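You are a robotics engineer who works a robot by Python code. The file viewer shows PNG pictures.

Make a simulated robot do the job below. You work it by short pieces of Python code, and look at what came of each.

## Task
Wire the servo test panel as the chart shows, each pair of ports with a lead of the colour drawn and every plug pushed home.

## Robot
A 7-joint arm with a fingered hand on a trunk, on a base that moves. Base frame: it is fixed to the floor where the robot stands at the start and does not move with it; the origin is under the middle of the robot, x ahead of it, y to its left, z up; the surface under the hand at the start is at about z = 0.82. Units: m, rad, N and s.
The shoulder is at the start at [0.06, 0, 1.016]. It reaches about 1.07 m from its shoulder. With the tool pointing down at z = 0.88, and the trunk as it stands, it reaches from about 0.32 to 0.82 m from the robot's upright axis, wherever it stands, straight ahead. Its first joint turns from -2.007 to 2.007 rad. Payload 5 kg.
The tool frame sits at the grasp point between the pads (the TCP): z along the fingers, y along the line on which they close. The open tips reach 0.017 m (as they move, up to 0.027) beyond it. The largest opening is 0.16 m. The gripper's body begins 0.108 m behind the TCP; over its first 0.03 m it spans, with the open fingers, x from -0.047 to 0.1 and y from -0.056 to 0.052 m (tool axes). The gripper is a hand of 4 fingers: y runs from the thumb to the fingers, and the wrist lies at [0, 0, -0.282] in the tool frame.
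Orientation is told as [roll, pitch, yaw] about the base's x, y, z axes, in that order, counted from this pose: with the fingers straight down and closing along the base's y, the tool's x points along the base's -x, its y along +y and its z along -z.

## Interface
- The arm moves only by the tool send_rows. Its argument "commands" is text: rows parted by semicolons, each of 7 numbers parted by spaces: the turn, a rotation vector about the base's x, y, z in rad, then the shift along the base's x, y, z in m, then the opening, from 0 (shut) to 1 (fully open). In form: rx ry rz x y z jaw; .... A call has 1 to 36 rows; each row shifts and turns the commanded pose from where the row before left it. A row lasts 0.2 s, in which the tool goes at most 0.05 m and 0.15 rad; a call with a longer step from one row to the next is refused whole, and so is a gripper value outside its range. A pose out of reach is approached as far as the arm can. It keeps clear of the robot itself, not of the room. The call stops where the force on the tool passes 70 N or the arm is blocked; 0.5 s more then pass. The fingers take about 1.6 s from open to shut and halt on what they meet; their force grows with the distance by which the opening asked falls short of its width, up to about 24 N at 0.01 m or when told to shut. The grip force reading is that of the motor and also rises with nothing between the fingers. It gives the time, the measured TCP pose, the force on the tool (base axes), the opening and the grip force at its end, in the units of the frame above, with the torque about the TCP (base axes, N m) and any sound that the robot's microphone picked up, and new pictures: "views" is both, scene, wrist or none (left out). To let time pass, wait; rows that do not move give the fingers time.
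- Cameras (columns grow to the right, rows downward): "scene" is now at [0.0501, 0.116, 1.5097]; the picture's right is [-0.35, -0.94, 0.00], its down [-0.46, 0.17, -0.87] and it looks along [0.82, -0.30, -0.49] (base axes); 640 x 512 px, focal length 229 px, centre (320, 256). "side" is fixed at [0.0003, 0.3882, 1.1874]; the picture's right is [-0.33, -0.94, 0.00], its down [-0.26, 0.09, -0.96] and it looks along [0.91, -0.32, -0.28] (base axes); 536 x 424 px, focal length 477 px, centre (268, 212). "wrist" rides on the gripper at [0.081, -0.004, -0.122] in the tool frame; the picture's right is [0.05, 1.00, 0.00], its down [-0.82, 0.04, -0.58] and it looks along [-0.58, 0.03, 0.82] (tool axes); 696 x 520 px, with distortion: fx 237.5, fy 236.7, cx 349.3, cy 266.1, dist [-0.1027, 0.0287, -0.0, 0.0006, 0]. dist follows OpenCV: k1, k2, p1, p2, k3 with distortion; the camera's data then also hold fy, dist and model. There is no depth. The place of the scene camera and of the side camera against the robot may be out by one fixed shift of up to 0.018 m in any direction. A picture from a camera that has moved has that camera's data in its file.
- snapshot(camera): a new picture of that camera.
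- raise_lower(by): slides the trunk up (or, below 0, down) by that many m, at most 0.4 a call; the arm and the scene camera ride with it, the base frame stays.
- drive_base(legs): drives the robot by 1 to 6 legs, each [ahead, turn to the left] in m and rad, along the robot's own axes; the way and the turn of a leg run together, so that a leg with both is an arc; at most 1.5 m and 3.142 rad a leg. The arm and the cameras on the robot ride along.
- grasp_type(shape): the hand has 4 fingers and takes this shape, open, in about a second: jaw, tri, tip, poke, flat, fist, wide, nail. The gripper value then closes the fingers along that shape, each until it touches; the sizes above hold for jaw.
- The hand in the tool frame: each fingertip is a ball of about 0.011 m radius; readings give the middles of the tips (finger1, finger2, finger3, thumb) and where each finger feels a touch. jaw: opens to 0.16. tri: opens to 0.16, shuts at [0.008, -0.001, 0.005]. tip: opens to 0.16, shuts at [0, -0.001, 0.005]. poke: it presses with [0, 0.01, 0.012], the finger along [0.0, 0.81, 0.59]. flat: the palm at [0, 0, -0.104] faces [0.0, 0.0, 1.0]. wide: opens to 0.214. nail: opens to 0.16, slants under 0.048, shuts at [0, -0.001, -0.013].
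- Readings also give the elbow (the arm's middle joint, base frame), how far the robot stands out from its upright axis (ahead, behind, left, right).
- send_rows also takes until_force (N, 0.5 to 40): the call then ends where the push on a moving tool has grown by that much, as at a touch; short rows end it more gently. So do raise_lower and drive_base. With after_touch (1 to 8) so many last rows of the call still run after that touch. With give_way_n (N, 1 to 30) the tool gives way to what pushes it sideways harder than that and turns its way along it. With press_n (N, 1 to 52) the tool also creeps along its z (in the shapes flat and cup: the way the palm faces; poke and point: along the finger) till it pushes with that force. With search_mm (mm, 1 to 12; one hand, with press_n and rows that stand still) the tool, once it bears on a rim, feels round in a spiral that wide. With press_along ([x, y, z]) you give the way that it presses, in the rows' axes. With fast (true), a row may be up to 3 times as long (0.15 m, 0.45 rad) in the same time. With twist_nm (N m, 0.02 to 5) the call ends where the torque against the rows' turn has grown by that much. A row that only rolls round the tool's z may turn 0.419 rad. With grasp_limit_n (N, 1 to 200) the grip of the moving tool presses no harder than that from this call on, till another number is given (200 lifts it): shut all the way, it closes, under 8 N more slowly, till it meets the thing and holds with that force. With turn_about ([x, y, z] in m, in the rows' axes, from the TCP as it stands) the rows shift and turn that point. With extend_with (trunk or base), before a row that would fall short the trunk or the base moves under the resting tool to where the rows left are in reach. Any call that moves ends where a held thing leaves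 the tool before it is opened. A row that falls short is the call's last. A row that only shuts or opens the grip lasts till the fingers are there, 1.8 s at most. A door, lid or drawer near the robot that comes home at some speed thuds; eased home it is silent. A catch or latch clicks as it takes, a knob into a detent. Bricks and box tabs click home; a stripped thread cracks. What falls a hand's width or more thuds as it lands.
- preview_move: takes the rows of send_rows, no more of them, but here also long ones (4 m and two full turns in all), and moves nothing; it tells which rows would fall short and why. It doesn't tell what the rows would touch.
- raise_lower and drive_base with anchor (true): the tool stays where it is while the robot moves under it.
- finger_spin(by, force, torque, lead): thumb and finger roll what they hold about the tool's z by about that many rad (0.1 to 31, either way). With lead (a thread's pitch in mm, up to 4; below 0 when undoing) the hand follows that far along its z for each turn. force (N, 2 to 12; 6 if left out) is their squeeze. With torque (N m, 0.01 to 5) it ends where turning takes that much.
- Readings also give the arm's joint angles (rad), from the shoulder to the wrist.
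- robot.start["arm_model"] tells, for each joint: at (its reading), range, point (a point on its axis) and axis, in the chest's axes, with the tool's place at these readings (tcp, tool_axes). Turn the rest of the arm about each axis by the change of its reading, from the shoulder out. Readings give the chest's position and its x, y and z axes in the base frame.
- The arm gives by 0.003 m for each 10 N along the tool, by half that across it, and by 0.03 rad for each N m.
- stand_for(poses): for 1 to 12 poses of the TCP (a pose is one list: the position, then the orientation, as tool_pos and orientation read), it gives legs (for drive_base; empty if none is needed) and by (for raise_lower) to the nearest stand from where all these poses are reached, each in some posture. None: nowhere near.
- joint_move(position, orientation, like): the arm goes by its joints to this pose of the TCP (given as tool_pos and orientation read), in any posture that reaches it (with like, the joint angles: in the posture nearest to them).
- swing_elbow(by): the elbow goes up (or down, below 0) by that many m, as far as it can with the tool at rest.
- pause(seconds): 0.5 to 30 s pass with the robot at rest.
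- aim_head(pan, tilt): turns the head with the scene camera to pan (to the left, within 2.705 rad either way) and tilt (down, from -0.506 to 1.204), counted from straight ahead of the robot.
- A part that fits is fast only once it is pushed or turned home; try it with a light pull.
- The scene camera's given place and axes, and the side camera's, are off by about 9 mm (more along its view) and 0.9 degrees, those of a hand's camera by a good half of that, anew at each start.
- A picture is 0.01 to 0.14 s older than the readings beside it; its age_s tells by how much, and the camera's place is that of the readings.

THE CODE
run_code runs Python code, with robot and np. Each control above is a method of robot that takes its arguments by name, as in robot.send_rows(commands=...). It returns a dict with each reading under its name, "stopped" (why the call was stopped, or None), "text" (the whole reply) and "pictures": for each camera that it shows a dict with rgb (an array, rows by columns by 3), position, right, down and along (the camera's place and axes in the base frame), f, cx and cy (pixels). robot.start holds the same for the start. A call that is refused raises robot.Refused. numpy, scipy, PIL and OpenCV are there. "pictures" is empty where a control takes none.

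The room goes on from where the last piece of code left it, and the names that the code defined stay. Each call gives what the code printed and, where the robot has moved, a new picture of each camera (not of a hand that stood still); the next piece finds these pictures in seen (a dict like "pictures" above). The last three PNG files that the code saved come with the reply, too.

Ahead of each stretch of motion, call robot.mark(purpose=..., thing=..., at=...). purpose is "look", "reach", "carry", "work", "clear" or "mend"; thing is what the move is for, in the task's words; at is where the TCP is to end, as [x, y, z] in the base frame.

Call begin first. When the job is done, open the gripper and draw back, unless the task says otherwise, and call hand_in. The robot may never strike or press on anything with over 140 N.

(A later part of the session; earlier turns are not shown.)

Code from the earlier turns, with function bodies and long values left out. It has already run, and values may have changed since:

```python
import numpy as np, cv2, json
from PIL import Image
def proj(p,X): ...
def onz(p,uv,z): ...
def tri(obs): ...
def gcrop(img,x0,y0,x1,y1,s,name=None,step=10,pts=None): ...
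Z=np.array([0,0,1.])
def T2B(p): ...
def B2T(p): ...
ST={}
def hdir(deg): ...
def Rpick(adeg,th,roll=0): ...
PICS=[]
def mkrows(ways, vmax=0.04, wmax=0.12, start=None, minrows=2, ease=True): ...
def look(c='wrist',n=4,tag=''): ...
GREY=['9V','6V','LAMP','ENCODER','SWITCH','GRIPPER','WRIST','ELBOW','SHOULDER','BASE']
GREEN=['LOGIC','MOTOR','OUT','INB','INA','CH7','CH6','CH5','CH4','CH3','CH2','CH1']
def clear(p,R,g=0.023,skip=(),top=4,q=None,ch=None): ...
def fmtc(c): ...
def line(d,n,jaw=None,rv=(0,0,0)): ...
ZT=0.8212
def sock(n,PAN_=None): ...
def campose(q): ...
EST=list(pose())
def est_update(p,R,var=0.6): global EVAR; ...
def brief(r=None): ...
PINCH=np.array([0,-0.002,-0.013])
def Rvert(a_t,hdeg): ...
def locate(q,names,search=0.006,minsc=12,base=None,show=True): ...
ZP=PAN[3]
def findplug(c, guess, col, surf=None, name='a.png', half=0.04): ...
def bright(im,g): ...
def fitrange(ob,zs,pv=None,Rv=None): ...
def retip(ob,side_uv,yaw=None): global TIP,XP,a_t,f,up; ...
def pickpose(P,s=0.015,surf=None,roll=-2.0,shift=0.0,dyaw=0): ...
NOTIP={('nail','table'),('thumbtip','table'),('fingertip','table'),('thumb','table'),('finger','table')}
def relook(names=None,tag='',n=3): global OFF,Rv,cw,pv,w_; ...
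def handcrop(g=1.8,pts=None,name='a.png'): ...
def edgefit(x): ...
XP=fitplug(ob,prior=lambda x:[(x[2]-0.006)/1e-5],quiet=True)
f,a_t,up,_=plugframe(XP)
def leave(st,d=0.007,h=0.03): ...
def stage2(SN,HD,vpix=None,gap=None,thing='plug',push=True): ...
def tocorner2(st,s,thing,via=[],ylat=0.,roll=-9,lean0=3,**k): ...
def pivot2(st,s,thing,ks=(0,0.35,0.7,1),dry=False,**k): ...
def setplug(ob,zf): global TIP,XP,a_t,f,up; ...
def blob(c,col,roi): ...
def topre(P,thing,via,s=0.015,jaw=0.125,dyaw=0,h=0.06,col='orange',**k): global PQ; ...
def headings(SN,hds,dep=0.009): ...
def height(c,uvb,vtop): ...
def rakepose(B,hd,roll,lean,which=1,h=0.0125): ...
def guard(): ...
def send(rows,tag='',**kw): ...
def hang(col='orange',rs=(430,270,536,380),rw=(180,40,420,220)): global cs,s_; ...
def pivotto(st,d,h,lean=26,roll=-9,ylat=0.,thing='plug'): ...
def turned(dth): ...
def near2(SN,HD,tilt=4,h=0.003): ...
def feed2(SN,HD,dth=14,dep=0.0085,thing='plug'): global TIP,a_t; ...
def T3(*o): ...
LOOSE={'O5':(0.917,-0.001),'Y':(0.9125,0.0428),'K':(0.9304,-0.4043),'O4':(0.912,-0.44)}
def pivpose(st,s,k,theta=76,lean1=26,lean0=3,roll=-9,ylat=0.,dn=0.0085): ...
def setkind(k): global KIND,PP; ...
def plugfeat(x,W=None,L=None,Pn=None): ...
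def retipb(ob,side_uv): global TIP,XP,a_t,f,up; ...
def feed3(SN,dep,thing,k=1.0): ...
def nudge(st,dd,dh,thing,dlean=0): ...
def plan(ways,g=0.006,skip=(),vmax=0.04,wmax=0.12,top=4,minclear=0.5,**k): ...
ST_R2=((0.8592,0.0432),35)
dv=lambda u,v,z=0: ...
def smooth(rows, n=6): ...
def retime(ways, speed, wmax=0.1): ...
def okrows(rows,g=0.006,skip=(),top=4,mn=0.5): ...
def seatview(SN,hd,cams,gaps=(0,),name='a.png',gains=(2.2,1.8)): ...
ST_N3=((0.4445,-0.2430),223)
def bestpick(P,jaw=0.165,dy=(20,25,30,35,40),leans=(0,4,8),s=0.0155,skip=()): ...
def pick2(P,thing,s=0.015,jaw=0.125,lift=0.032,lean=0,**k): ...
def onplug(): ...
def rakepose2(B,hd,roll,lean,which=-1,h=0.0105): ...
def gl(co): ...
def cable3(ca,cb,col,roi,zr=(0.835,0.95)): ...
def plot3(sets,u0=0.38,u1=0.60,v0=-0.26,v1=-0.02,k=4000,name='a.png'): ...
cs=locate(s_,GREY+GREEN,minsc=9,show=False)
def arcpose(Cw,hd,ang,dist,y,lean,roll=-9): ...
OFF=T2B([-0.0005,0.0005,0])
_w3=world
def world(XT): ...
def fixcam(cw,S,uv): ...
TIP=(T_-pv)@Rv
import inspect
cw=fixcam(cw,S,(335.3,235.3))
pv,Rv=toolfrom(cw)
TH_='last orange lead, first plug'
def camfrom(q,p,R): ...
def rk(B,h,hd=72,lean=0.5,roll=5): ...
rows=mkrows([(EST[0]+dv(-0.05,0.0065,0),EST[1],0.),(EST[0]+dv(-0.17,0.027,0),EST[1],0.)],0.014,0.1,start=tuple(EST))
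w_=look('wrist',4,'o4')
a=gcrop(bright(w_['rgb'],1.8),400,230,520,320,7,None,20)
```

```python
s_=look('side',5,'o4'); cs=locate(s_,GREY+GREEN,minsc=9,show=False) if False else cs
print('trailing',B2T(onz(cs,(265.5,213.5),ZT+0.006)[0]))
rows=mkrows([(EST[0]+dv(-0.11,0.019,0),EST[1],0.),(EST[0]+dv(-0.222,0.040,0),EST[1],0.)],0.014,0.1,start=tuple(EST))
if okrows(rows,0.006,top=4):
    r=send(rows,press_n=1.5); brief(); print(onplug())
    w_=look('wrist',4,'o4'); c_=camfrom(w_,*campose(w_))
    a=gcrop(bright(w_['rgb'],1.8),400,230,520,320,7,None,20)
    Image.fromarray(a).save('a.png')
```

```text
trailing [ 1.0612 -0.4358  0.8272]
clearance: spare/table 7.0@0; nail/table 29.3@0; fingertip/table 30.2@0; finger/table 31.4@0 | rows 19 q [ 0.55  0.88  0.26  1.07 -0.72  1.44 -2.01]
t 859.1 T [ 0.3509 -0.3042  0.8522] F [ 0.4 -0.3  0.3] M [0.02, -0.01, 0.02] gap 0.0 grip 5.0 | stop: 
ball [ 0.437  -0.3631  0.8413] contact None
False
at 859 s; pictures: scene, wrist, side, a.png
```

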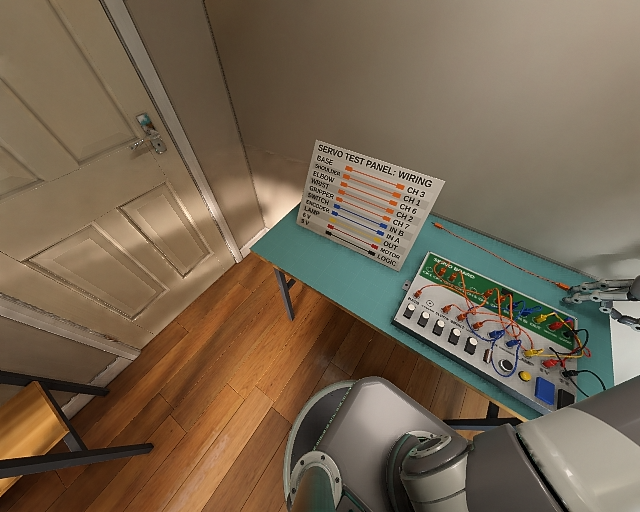

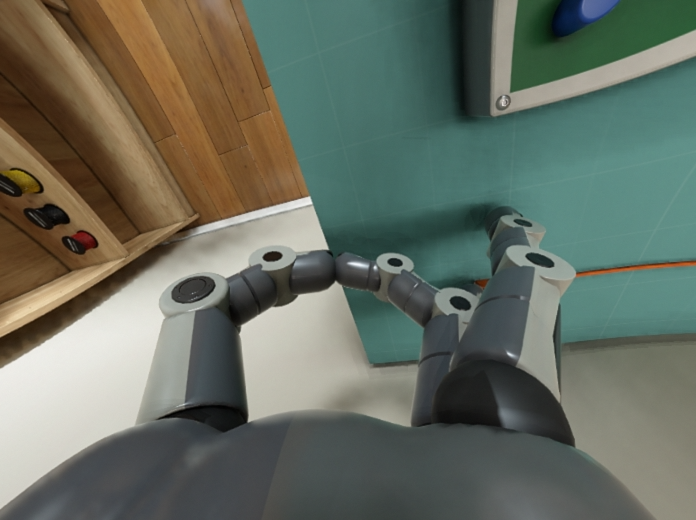

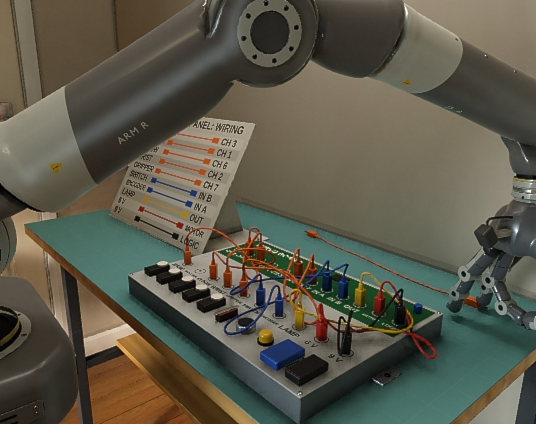

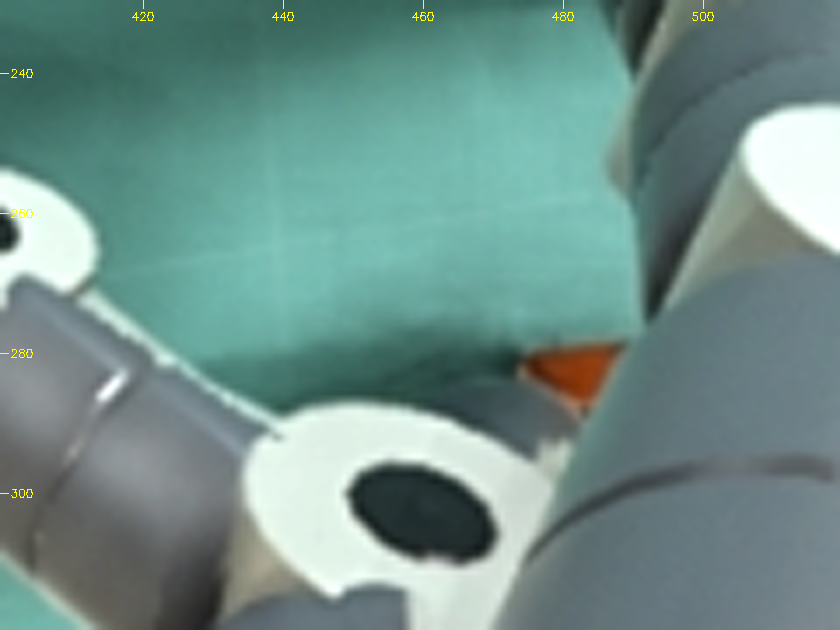

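```python
print(ST_N3,ST_R2)
print('front corner',B2T(onz(c_,(474,280.5),ZT+0.001)[0]))
for uv in ((580,272),(640,266.5),(690,263)): print(B2T(onz(c_,uv,ZT+0.002)[0]))
s_=look('side',5,'o4'); 
print('trailing',B2T(onz(cs,(312.5,234),ZT+0.006)[0]),'first',B2T(onz(cs,(473,301),ZT+0.006)[0]))
```

```text
((0.4445, -0.243), 223) ((0.8592, 0.0432), 35)
front corner [ 0.4451 -0.3647  0.8222]
[ 0.5272 -0.3722  0.8232]
[ 0.5686 -0.3754  0.8232]
[ 0.5967 -0.3779  0.8232]
trailing [ 0.8649 -0.4119  0.8272] first [ 0.4585 -0.3721  0.8272]
at 859 s; pictures: none, as the robot has not moved
```

```python
P4=np.array([0.456,-0.3705,175.])
for d in (10,17,22,26,30,35,39):
    jaw=0.125+d*0.0018
    pg,R=pickpose(P4,0.016,dyaw=d)
    print(d,round(jaw,3),fmtc(clear(pg,R,jaw*.16,set(NOTIP)|{('spare','table')},top=4)))
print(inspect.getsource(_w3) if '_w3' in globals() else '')
```

```text
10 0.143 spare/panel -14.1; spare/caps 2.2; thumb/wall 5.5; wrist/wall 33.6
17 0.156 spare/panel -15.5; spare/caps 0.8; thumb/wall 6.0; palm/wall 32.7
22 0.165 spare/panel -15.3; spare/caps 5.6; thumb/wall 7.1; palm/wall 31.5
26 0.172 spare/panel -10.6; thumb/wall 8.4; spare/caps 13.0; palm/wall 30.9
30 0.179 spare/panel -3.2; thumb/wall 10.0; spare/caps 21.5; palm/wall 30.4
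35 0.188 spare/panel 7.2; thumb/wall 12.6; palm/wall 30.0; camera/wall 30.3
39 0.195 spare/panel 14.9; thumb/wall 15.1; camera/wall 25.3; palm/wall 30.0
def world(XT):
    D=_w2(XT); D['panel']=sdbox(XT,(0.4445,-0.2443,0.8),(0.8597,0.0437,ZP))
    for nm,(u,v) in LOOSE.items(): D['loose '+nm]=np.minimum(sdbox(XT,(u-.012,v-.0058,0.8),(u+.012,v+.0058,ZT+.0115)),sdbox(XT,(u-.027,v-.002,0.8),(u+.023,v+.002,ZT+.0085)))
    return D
at 859 s; pictures: none, as the robot has not moved
```

```python
LOOSE['O4b']=(0.865,-0.412)
p0_=EST[0].copy(); jaw=0.195
pg,Rg=pickpose(P4,0.0155,None,dyaw=39)
ways=[(p0_+Z*0.03,EST[1],0.0),(T2B([0.365,-0.298,0.915]),Rpick(45,0,3),0.0),(T2B([0.385,-0.295,0.925]),Rpick(-15,0),0.0),(T2B([0.41,-0.315,0.925]),Rpick(-75,0),0.1),(T2B([0.445,-0.345,0.905]),Rpick(-125,0,-1),jaw),(pg+Z*0.06-hdir(P4[2]+39)*0.012,Rg,jaw)]
rows=mkrows(ways,0.03,0.14,start=tuple(EST)); print(len(rows))
ok=okrows(rows,None,top=6); print(ok)
```

```text
31
clearance: spare/table 20.5@0; thumb/wall 21.8@30; camera/wall 29.0@26; spare/panel 35.5@30; palm/wall 36.7@30; spare/caps 39.9@30 | rows 31 q [ 0.06  0.94 -0.45  0.93 -0.15  1.62  1.59]
True
at 859 s; pictures: scene, wrist, side
```

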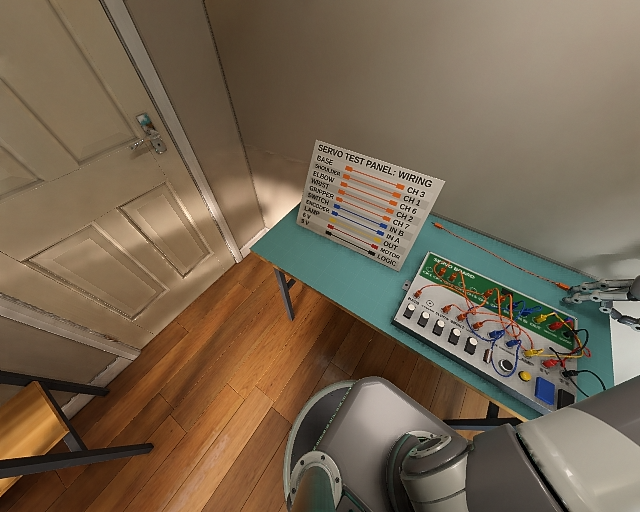

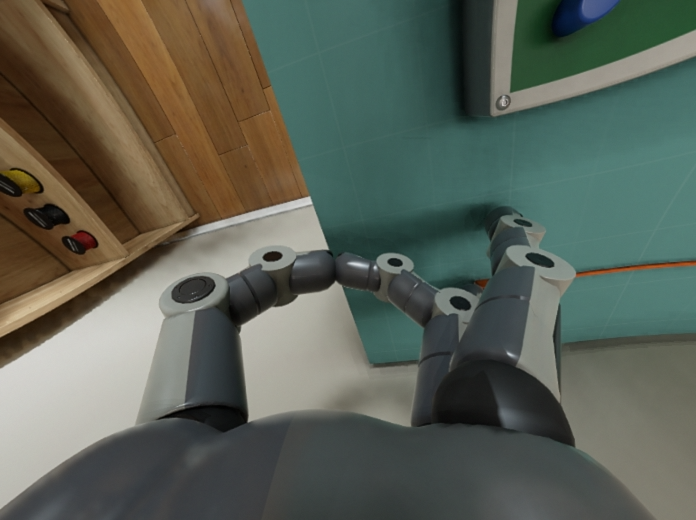

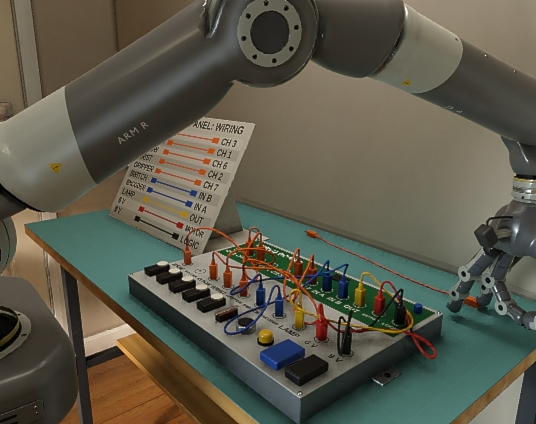

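```python
wa=[p for p in PICS if p['tag']=='in9V' and p['cam']=='wrist'][-1]; ca=camfrom(wa,*campose(wa))
try:
    print(B2T(tri([(ca,(608,303)),(c_,(80,243))])[0]))
except Exception as e:
    print(e); print(tri([ca,c_],[(608,303),(80,243)]))
print(list(world(np.array([[0.3,-0.3,0.9]])).keys()))
```

```text
[-0.6551 -0.3121  0.3953]
['table', 'wall', 'panel', 'parts', 'caps', 'chart', 'plug INB', 'plug SWITCH', 'plug INA', 'plug ENCODER', 'plug CH7', 'plug GRIPPER', 'plug CH6', 'plug ELBOW', 'plug MOTOR', 'plug 6V', 'plug CH2', 'plug WRIST', 'plug OUT', 'plug LAMP', 'plug CH3', 'plug BASE', 'plug LOGIC', 'plug 9V', 'chartfoot', 'tab', 'tab0', 'chest', 'loose O4b']
at 859 s; pictures: none, as the robot has not moved
```

```python
robot.mark(purpose='reach',thing=TH_,at=list(pg)); send(rows); brief(); relook(tag='pre')
P4n=findplug(cw,P4,'orange'); print(ST['joint angles'],ST['elbow'])
```

```text
t 865.9 T [ 0.4685 -0.3618  0.8794] F [-0.2  0.1 -0.1] M [0.02, -0.01, -0.01] gap 0.0302 grip 0.1 | stop: 
no rings
OFF [-0.6 -0.7 -0.4]
orange plug at [ 0.4604 -0.3694] dir 176.4 fit 0.99
[0.042, 0.942, -0.485, 0.934, -0.122, 1.623, 1.576] [0.6028, 0.2182, 1.2149]
at 866 s; pictures: scene, wrist, side, a.png
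```

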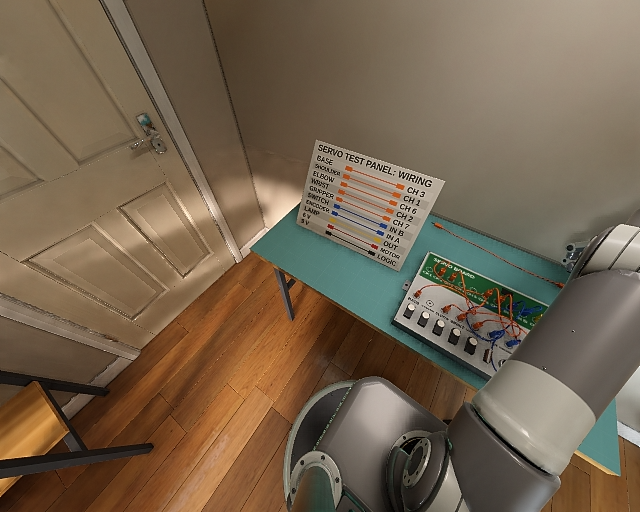

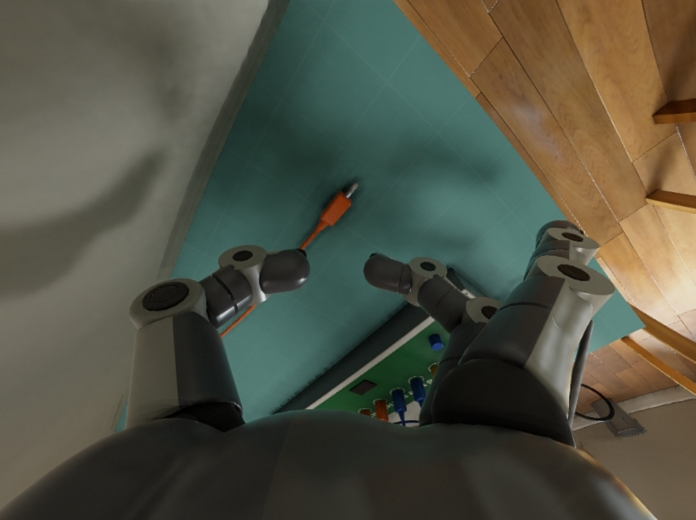

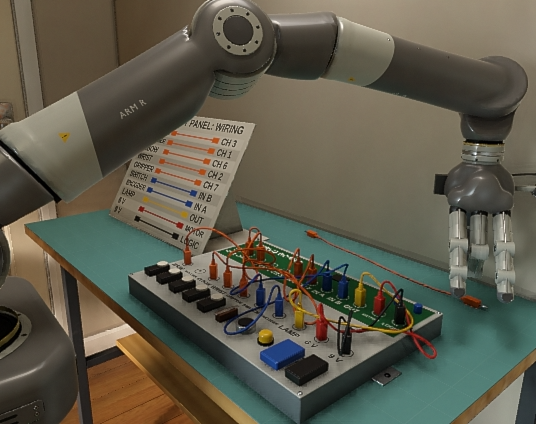

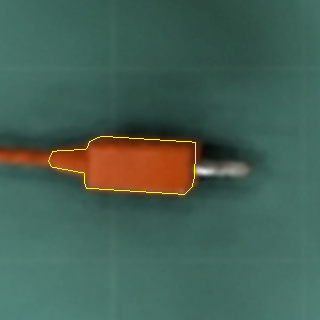

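```python
ok=pick2(P4n,TH_,s=0.0145,jaw=0.195,lift=0.028,dyaw=39); print(ok)
handcrop()
```

```text
at grip: spare/table 6.3; spare/panel 14.5; thumb/wall 17.4; camera/wall 24.9
clearance: thumb/wall 16.7@1; spare/panel 20.8@1; camera/wall 24.2@1; palm/wall 30.6@1 | rows 2 q [ 0.06  0.99 -0.47  0.91 -0.1   1.58  1.57]
t 869.1 T [ 0.4606 -0.3679  0.819 ] F [0.1 0.4 1.4] M [-0.07, -0.05, -0.02] gap 0.0314 grip 0.0 | stop: stopped in row 8: the force on the tool changed by as much as was aske
   touch [None, None, None, [-0.0004, -0.0287, -0.0023]]
over surface -2.2
t 872.9 T [ 0.462  -0.3689  0.8453] F [-0.3  0.2  0. ] M [0.03, 0.01, 0.02] gap 0.007 grip 5.7 | stop: 
   touch [None, [0.0016, 0.0037, -0.0116], None, [-0.0018, -0.0087, -0.0119]]
True
at 873 s; pictures: scene, wrist, side, a.png
```

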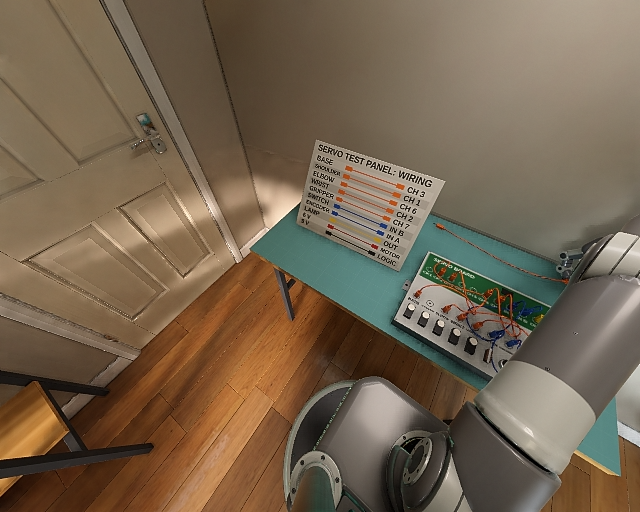

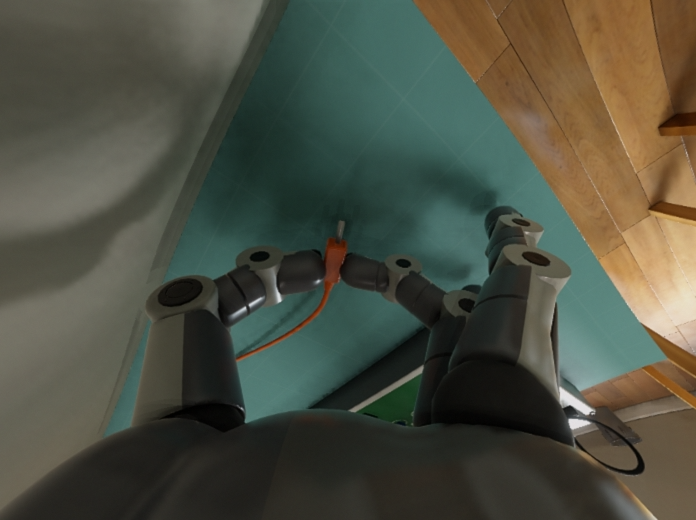

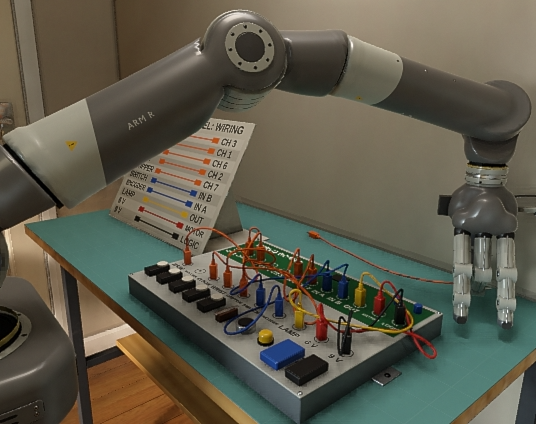

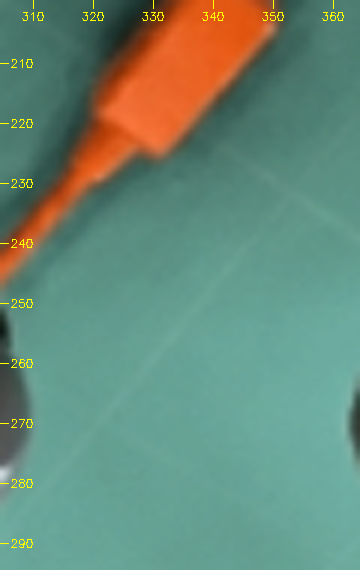

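```python
w_=look('wrist',5,'held'); est_update(*campose(w_)); gcrop(bright(w_['rgb'],1.8),305,210,365,300,9,'a.png',10)
```

```text
at 873 s; pictures: a.png
```

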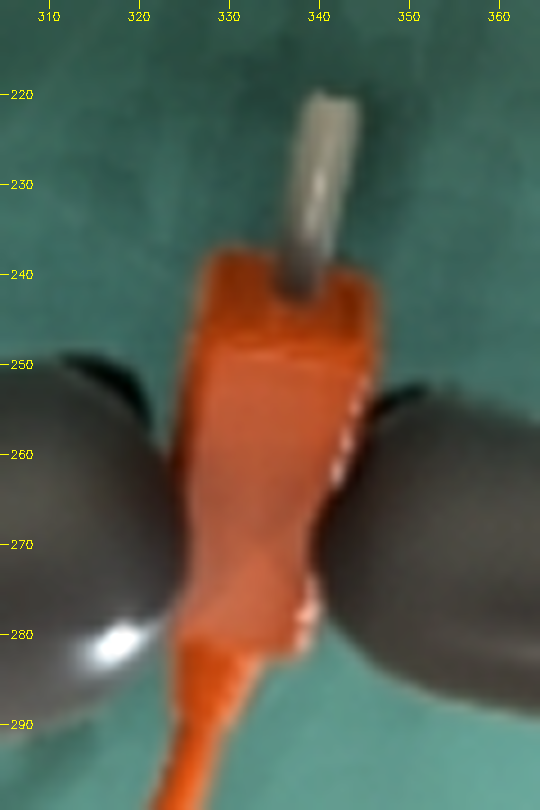

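```python
LOOSE.pop('O4b',None)
ok=tocorner2(ST_N3,0.0147,TH_,via=[(T2B([0.447,-0.335,0.882]),Rpick(219,1,-3),0.)],ylat=0.002); print(ok)
gcrop(bright(w_['rgb'],1.8),295,215,375,315,9,'a.png',10,proj(cw,[T2B([0.4445,-0.2435,ZP])]))
```

```text
clearance: nail/panel 11.2@7; thumbtip/panel 15.9@7; spare/panel 18.6@0; thumb/panel 19.2@7 | rows 8 q [ 0.05  0.66 -0.46  1.48 -0.11  1.22  1.47]
t 875.0 T [ 0.4283 -0.2499  0.8643] F [-1.2  0.  -0.5] M [-0.02, 0.0, -0.01] gap 0.007 grip 5.0 | stop: 
   touch [None, [0.0012, 0.0041, -0.012], None, [-0.0017, -0.0091, -0.0115]]
no rings
OFF [-0.6  0.3 -0.3]
True
at 875 s; pictures: scene, wrist, side, a.png
```

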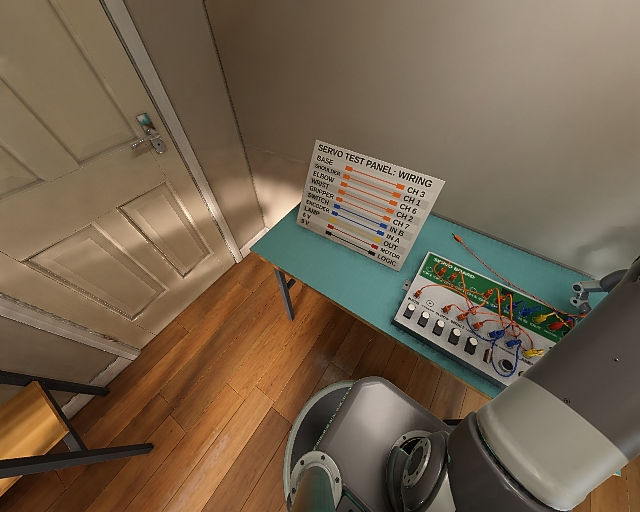

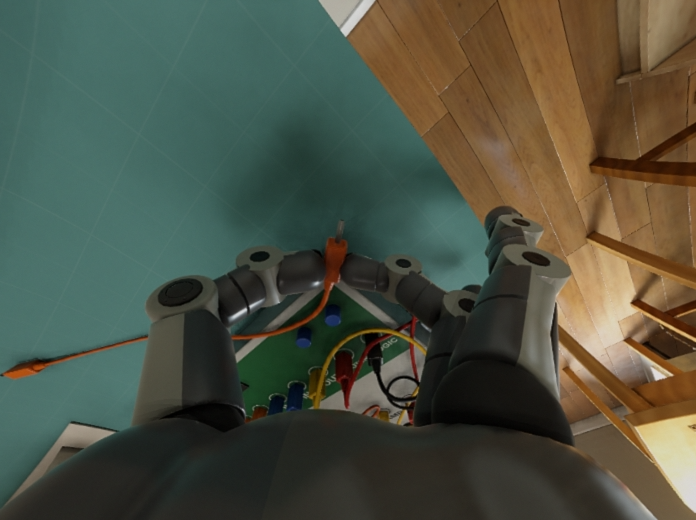

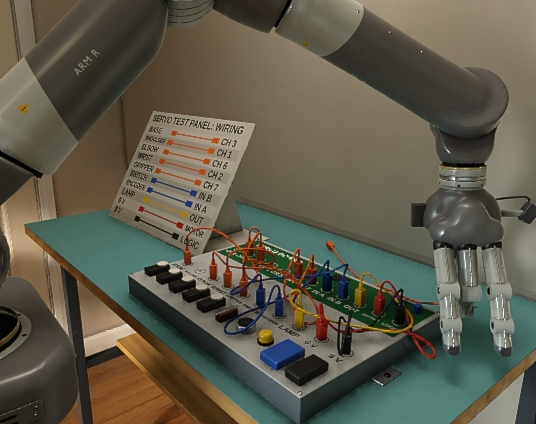

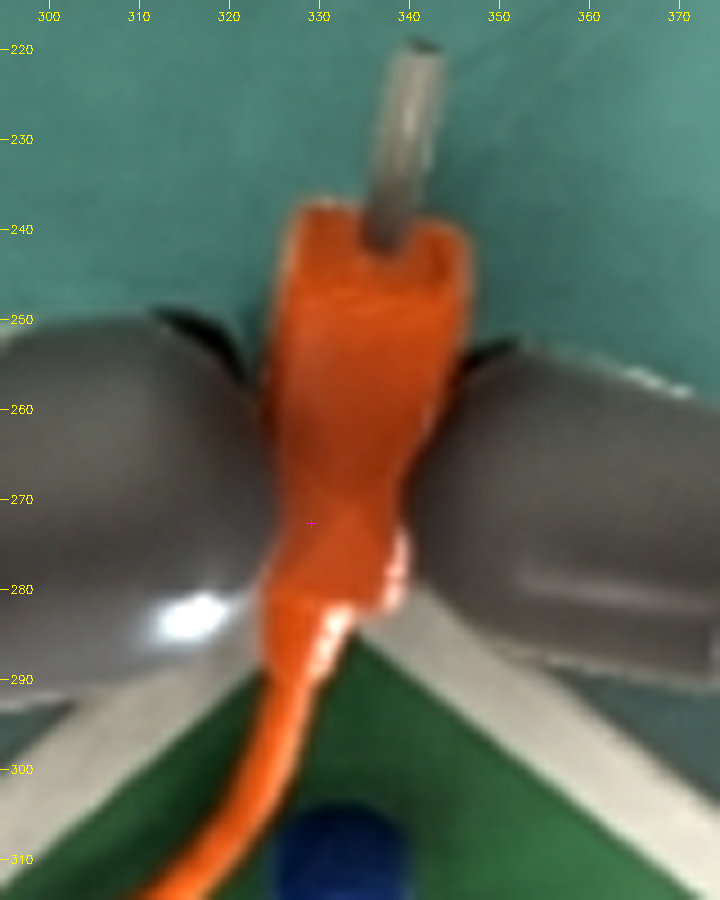

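```python
gcrop(bright(w_['rgb'],1.5),250,260,410,345,7,'a.png',20,proj(cw,[T2B([0.4445,-0.2443,ZP]),T2B([0.4745,-0.2443,ZP]),T2B([0.4445,-0.2143,ZP]),T2B([0.4945,-0.2443,ZP]),T2B([0.4445,-0.1943,ZP])]))
ob={'tip':(341.7,219.8),'ft':(336.5,247.8),'rt':(331,281.5)}
fitrange(ob,[-0.012,-0.010,-0.008])
zb=(pv+Rv@PINCH)[2]-0.002
bt=onz(cw,(328.3,286),zb)[0]; print('boot',B2T(bt), 'lat rel corner',(bt-T2B([0.4445,-0.2443,ZP]))@hdir(133)*1e3,'along',(bt-T2B([0.4445,-0.2443,ZP]))@hdir(223)*1e3)
```

```text
zf -12 theta 54.0 yaw 5.4 s 9.9 up -11.7 res 4.05
zf -10 theta 51.3 yaw 5.6 s 11.4 up -9.2 res 3.88
zf -8 theta 48.0 yaw 5.8 s 12.7 up -6.5 res 3.69
boot [ 0.4432 -0.2452  0.8751] lat rel corner 0.22924253132068834 along 1.5016619943785101
at 875 s; pictures: a.png
```

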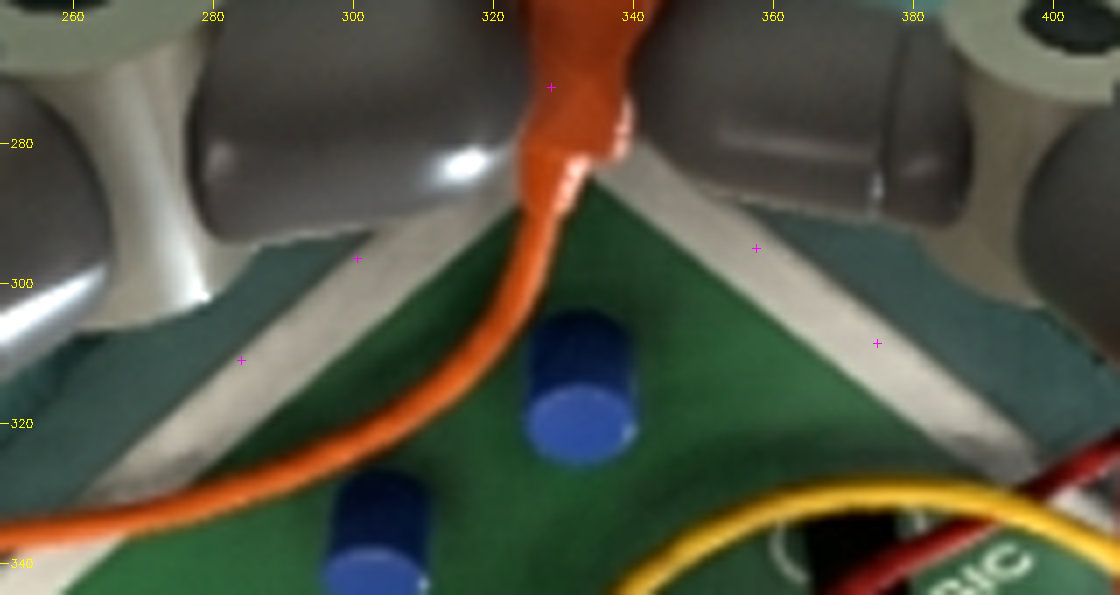

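```python
ok=pivot2(ST_N3,0.0147,TH_,theta=82,ylat=0.0033); print(ok)
gcrop(bright(w_['rgb'],1.8),300,205,370,305,9,'a.png',10)
```

```text
clearance: spare/plug LOGIC 4.1@10; thumbtip/panel 5.0@10; spare/table 6.2@10 | rows 11 q [-0.29  0.6  -0.67  1.84 -0.13  0.55  1.92]
t 877.8 T [ 0.4263 -0.2518  0.8367] F [-0.5  0.2  1.9] M [0.03, -0.06, 0.0] gap 0.005 grip 5.0 | stop: 
   touch [None, [-0.0005, 0.0036, -0.0112], None, [0.0004, -0.0078, -0.0102]]
no rings
OFF [-0.6  0.5  0. ]
visual - wanted [ 0.1 -0.4 -0.7]
True
at 878 s; pictures: scene, wrist, side, a.png
```

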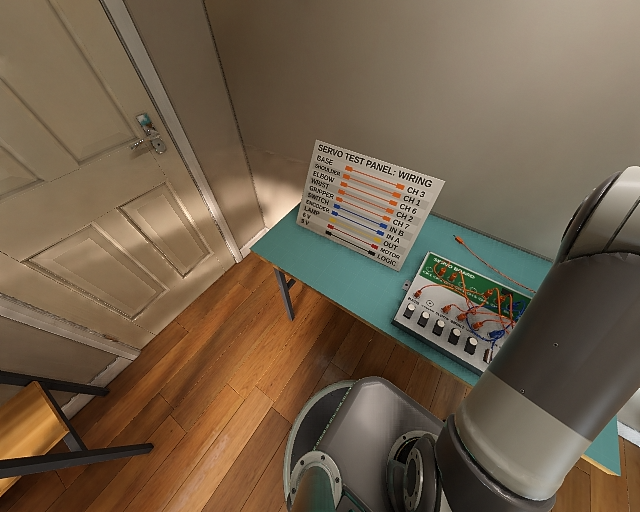

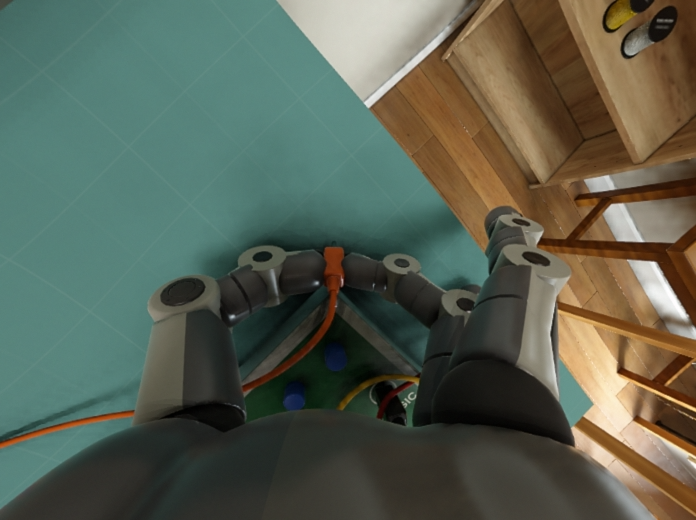

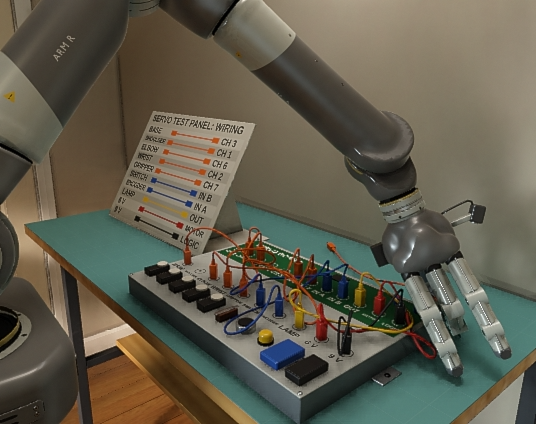

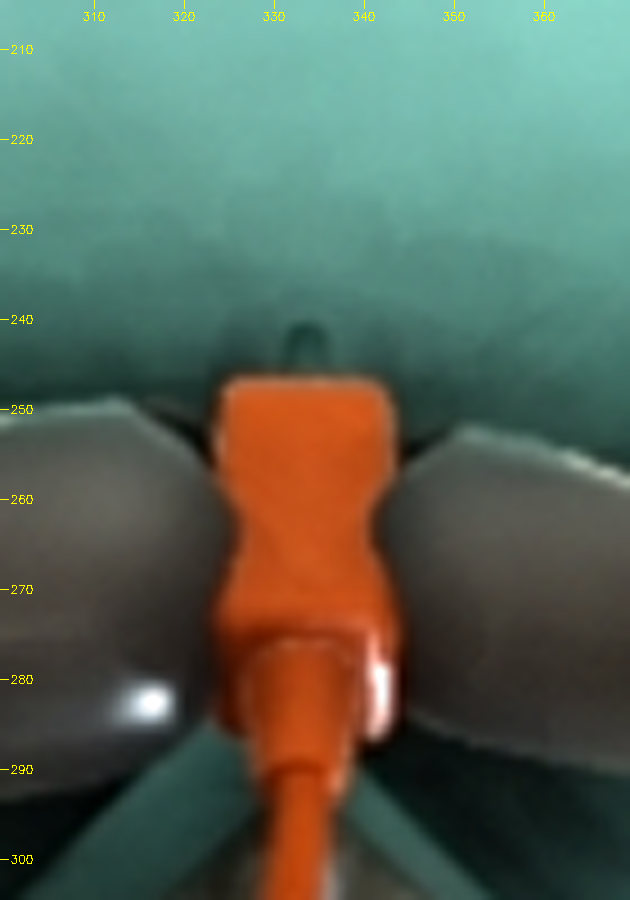

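```python
ob={'tip':(333.6,240.3),'ft':(333.4,246.3),'rt':(333.8,274.3)}
fitrange(ob,[0.000,0.002,0.004,0.006,0.008],pv,Rv)
setplug(ob,0.003)
SN='CH1'; headings(SN,[-50,-35,-20,-10,0,5,10,20,35,50])
```

```text
zf 0 theta 84.0 yaw -3.3 s 13.2 up -1.0 res 0.94 tip over table 4.5
zf 2 theta 83.4 yaw -3.4 s 15.0 up 0.5 res 0.99 tip over table 2.3
zf 4 theta 82.8 yaw -3.4 s 16.9 up 2.1 res 1.04 tip over table 0.1
zf 6 theta 82.2 yaw -3.4 s 18.7 up 3.7 res 1.09 tip over table -2.1
zf 8 theta 81.6 yaw -3.4 s 20.4 up 5.4 res 1.14 tip over table -4.3
TIP [ 2.4 -3.3 18.2] axis [ 0.12 -0.06  0.99]
-50 camera/chart -6.4; finger/plug CH2 3.7; spare/panel 5.4; fingertip/plug CH2 7.2 || open camera/chart -6.4; finger/plug CH2 4.0 || home finger/plug CH2 2.4; camera/chart 5.1
-35 camera/chart -21.6; spare/panel 5.4; nail/panel 8.6; finger/plug CH2 9.8 || open camera/chart -21.6; nail/panel 8.3 || home camera/chart -4.1; finger/plug CH2 8.3
-20 camera/chart -1.0; spare/panel 8.5; nail/panel 8.6; thumbtip/panel 10.6 || open camera/chart -1.0; nail/panel 8.3 || home camera/chart 9.6; spare/panel 11.0
-10 nail/panel 8.6; thumbtip/panel 10.6; thumb/panel 11.1; fingertip/panel 12.1 || open nail/panel 8.3; thumbtip/panel 10.3 || home fingertip/plug CH2 15.3; finger/plug CH2 16.8
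0 nail/panel 8.6; thumbtip/panel 10.6; thumb/panel 11.1; fingertip/panel 12.1 || open nail/panel 8.3; thumbtip/panel 10.3 || home thumbtip/plug CH2 16.7; fingertip/plug CH2 17.6
5 nail/panel 8.6; thumbtip/panel 10.6; thumb/panel 11.1; fingertip/panel 12.1 || open nail/panel 8.3; thumbtip/panel 10.3 || home thumbtip/plug CH2 15.5; nail/plug CH2 17.5
10 nail/panel 8.6; thumbtip/panel 10.6; thumb/panel 11.1; fingertip/panel 12.1 || open nail/panel 8.3; thumbtip/panel 10.3 || home thumbtip/plug CH2 14.3; thumb/plug CH2 15.9
20 spare/chart 7.7; nail/panel 8.6; thumbtip/panel 10.6; thumb/panel 11.1 || open spare/chart 5.4; nail/panel 8.3 || home thumbtip/plug CH2 11.8; thumb/plug CH2 12.5
35 spare/chart -4.5; thumb/plug CH2 8.4; nail/panel 8.6; thumbtip/plug CH2 9.1 || open spare/chart -9.4; nail/panel 8.3 || home spare/chart -0.1; thumb/plug CH2 7.2
50 spare/chart -14.3; thumb/plug CH2 2.2; thumbtip/plug CH2 5.1; nail/panel 8.6 || open spare/chart -17.1; thumb/plug CH2 2.5 || home spare/chart -14.1; thumb/plug CH2 1.1
at 878 s; pictures: none, as the robot has not moved
```

```python
s_=look('side',6,'o4'); sc=look('scene',6,'o4')
csx=locate(s_,GREY+GREEN,minsc=9,show=False); 
print('trailing',B2T(onz(cs,(331,246),ZT+0.006)[0]))
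a=gcrop(bright(s_['rgb'],1.3),170,215,370,325,6,None,20,proj(cs,[sock('CH1'),sock('SHOULDER')]))
b=gcrop(bright(sc['rgb'],1.3),400,225,510,335,6,None,20)
Image.fromarray(np.hstack([a,b])).save('a.png')
```

```text
trailing [ 0.7836 -0.3854  0.8272]
at 878 s; pictures: a.png
```

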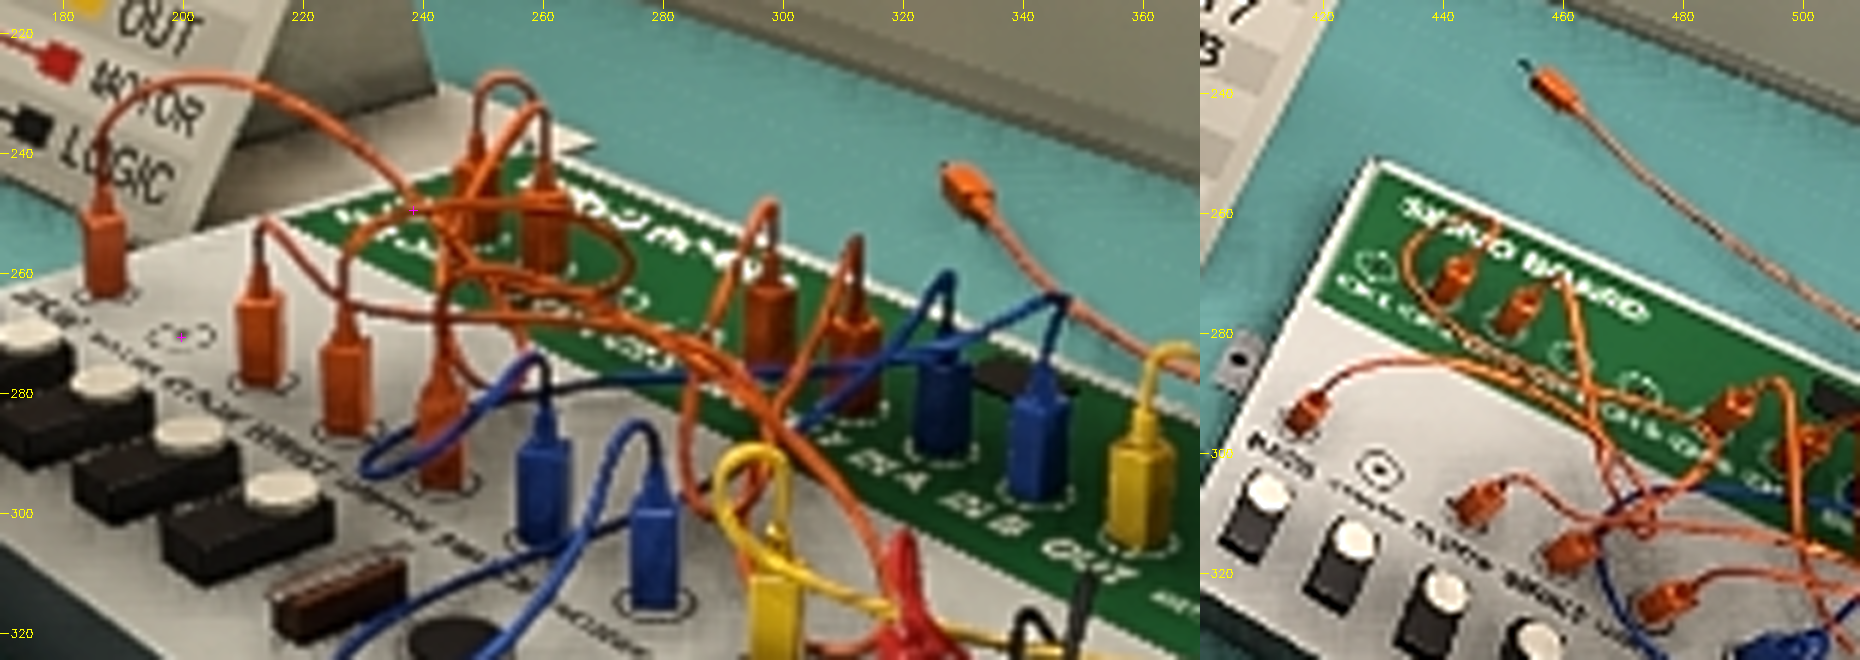

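```python
HD=4; S=sock(SN); Ri=Rvert(a_t,HD)
ways=leave(ST_N3)+[(T2B([0.462,-0.25,0.955]),Rpick(-122,8,-4),0.),(T2B([0.535,-0.19,1.025]),Rpick(-80,6,-3),0.),(T2B([0.655,-0.115,1.03]),Rvert(a_t,-20),0.)]
rows=retime(ways,lambda b: 0.012 if b[2]<0.875 else 0.028,wmax=0.11); print(len(rows))
ok=okrows(rows,0.006,top=5); print(ok)
if ok:
    robot.mark(purpose='carry',thing=TH_+' to CH1',at=list(S+Z*0.02)); send(rows); brief()
    s_=look('side',5,'o4'); sc=look('scene',5,'o4')
    a=gcrop(bright(s_['rgb'],1.3),230,120,400,325,4,None,20)
    Image.fromarray(a).save('a.png')
```

```text
25
clearance: thumbtip/panel 7.4@0; spare/plug LOGIC 7.9@0; spare/table 8.3@0; thumb/panel 10.8@0; fingertip/panel 12.4@0 | rows 25 q [-0.19 -0.   -0.14  1.91 -0.56  1.45 -0.03]
True
t 883.2 T [ 0.6539 -0.1127  1.028 ] F [ 0.1  0.4 -0.1] M [0.02, -0.01, 0.02] gap 0.005 grip 4.9 | stop: 
   touch [None, [-0.0005, 0.0033, -0.0105], None, [-0.0008, -0.0081, -0.0108]]
at 883 s; pictures: scene, wrist, side, a.png
```

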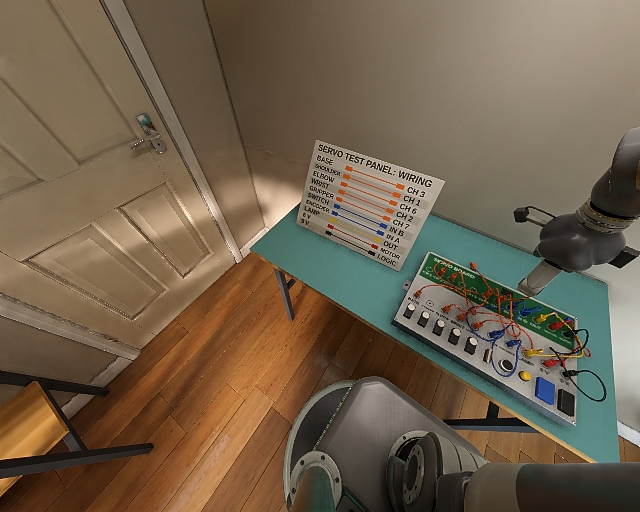

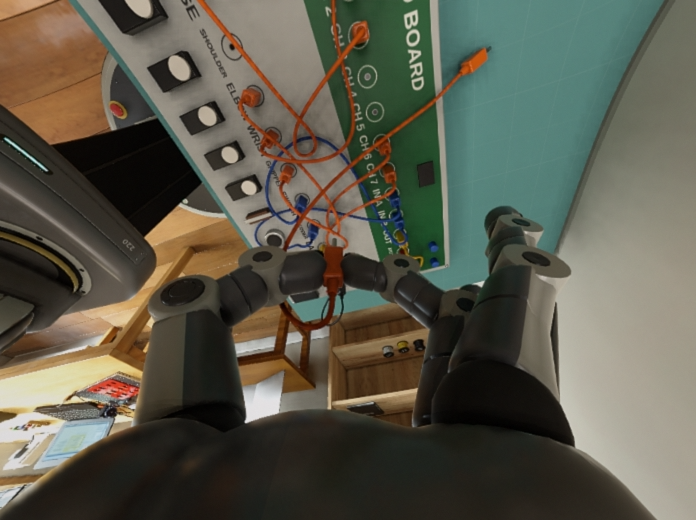

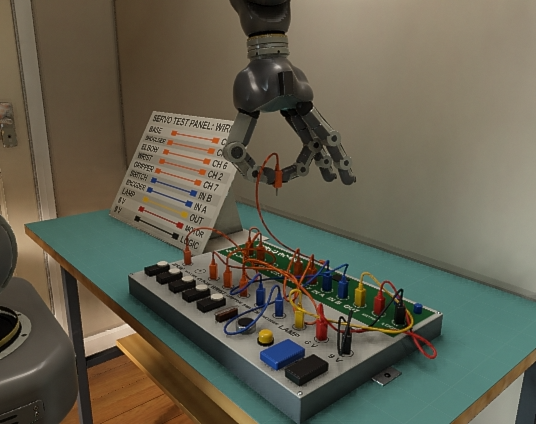

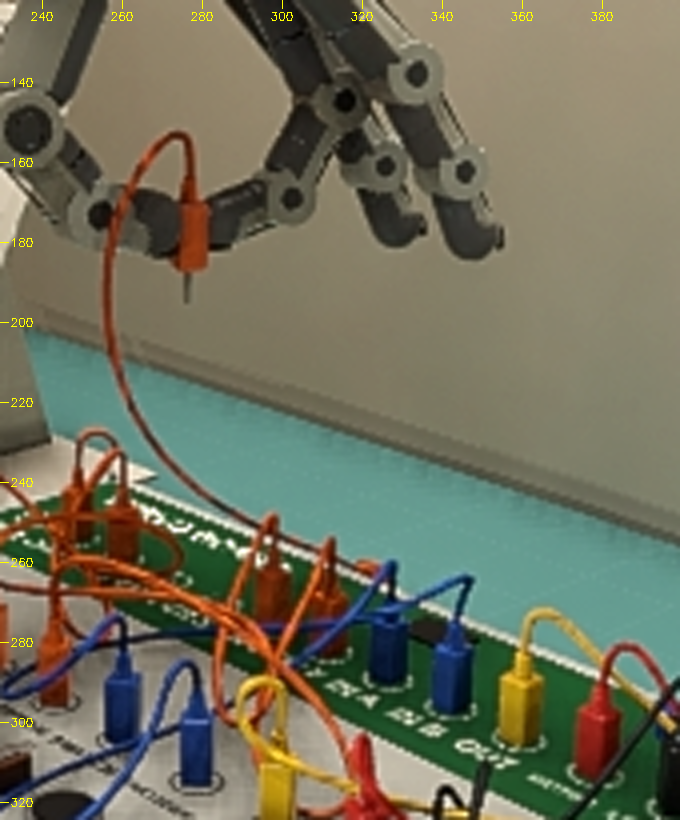

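```python
relook(tag='o4mid')
print('trailing',B2T(onz(cw,(476,61),ZT+0.006)[0]),'tip',B2T(onz(cw,(490,47),ZT+0.006)[0]),'boot',B2T(onz(cw,(460,75),ZT+0.006)[0]))
a=gcrop(bright(w_['rgb'],1.6),305,215,365,300,9,None,10)
b=gcrop(bright(s_['rgb'],1.6),262,155,292,200,17,None,5)
Image.fromarray(np.hstack([a,b])).save('a.png')
c=gcrop(bright(w_['rgb'],1.4),425,30,505,115,9,'b.png',10)
```

```text
OFF [-1.6  0.4  0.4]
trailing [ 0.7142 -0.293   0.8272] tip [ 0.7223 -0.3072  0.8272] boot [ 0.706  -0.2755  0.8272]
at 883 s; pictures: a.png, b.png
```

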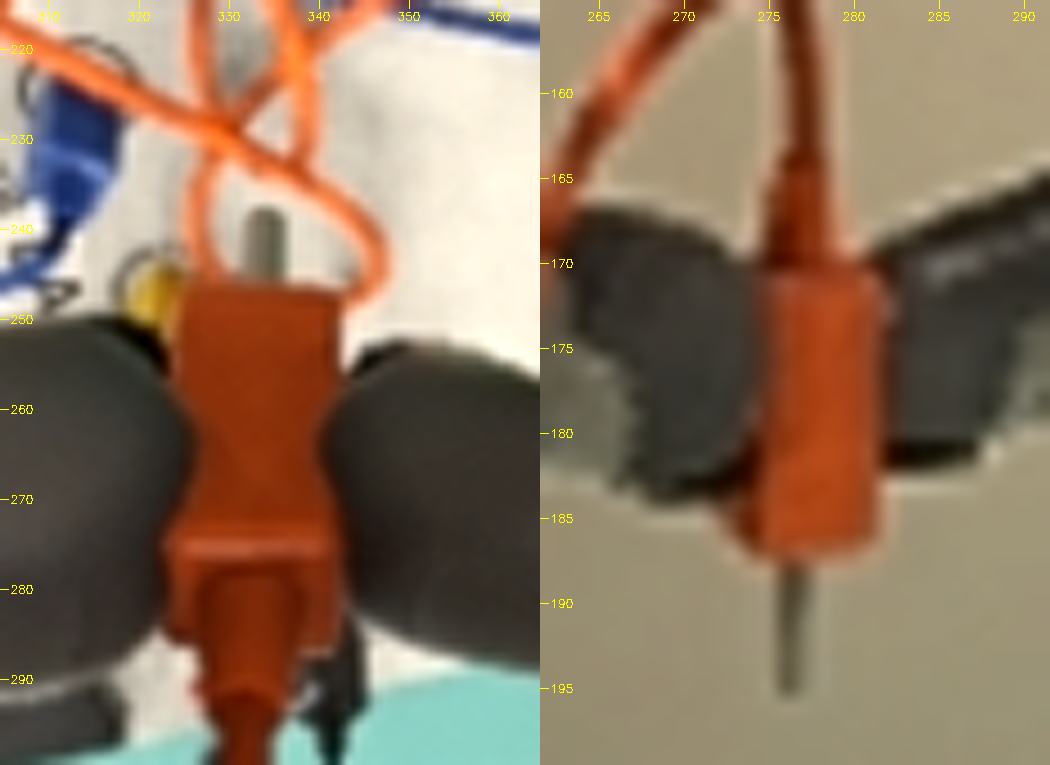

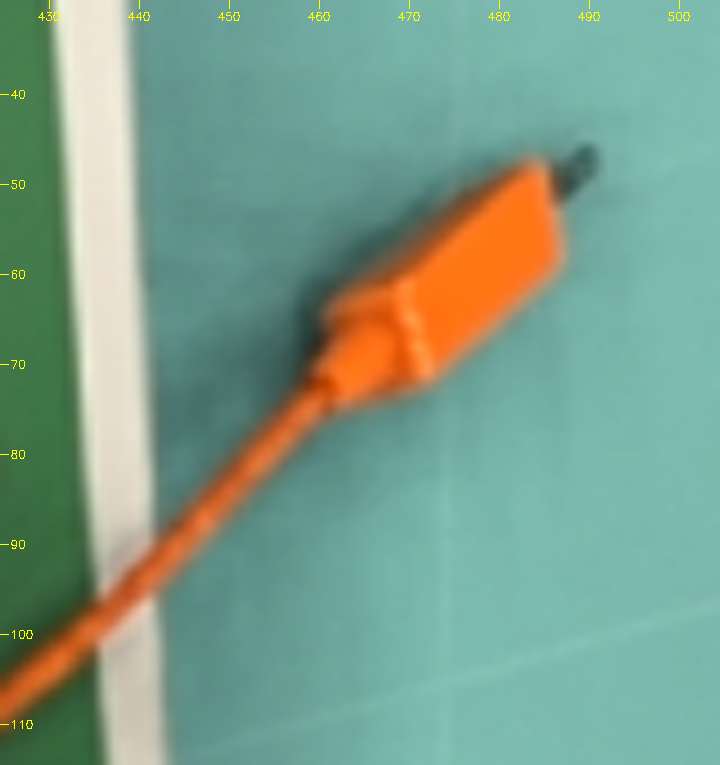

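```python
cs=locate(s_,GREY+GREEN,minsc=9,show=False)
ob={'tip':(334.0,237.6),'ft':(333.6,246.6),'rt':(333.0,275.2)}
retip(ob,(276.2,195.5)); print(XP,a_t,TIP)
HD=4; Ri=Rvert(a_t,HD); ph=S+Z*0.035-Ri@TIP+OFF
ways=[(T2B([0.735,-0.165,1.005]),Rvert(a_t,0),0.),(ph+dv(-0.012,-0.002,0.045),Ri,0.),(ph,Ri,0.)]
rows=retime(ways,lambda b: 0.014 if b[2]<0.95 else 0.028,wmax=0.1); print(len(rows))
ok=okrows(rows,0.006,top=5); print(ok)
```

```text
tip in tool [ 4.1 -3.  19.6] [array([0.1, 0. ]), array([-0.,  0.])]
front [ 0.5 -2.5  4.6] theta 78.8 yaw -2.3 tip [ 3.4 -3.1 19.6] pinch s 17.4 up 3.0 sd [0.2 0.1 0.1 0.7 0.4] res [-0.1 -0.7  0.1  1.1 -0.1 -0.5 -0.  -0.5]
[ 0.0005 -0.0025  0.0046 78.7703 -2.3483] [ 0.1946 -0.041   0.98  ] [ 0.0041 -0.003   0.0196]
13
clearance: spare/chart 16.9@12; nail/plug CH2 26.2@12; thumbtip/plug CH2 30.8@12; fingertip/plug CH2 32.5@12; thumb/plug CH2 33.2@12 | rows 13 q [-0.41  0.31  0.02  1.84 -0.57  1.2   0.11]
True
at 883 s; pictures: scene, wrist, side
```

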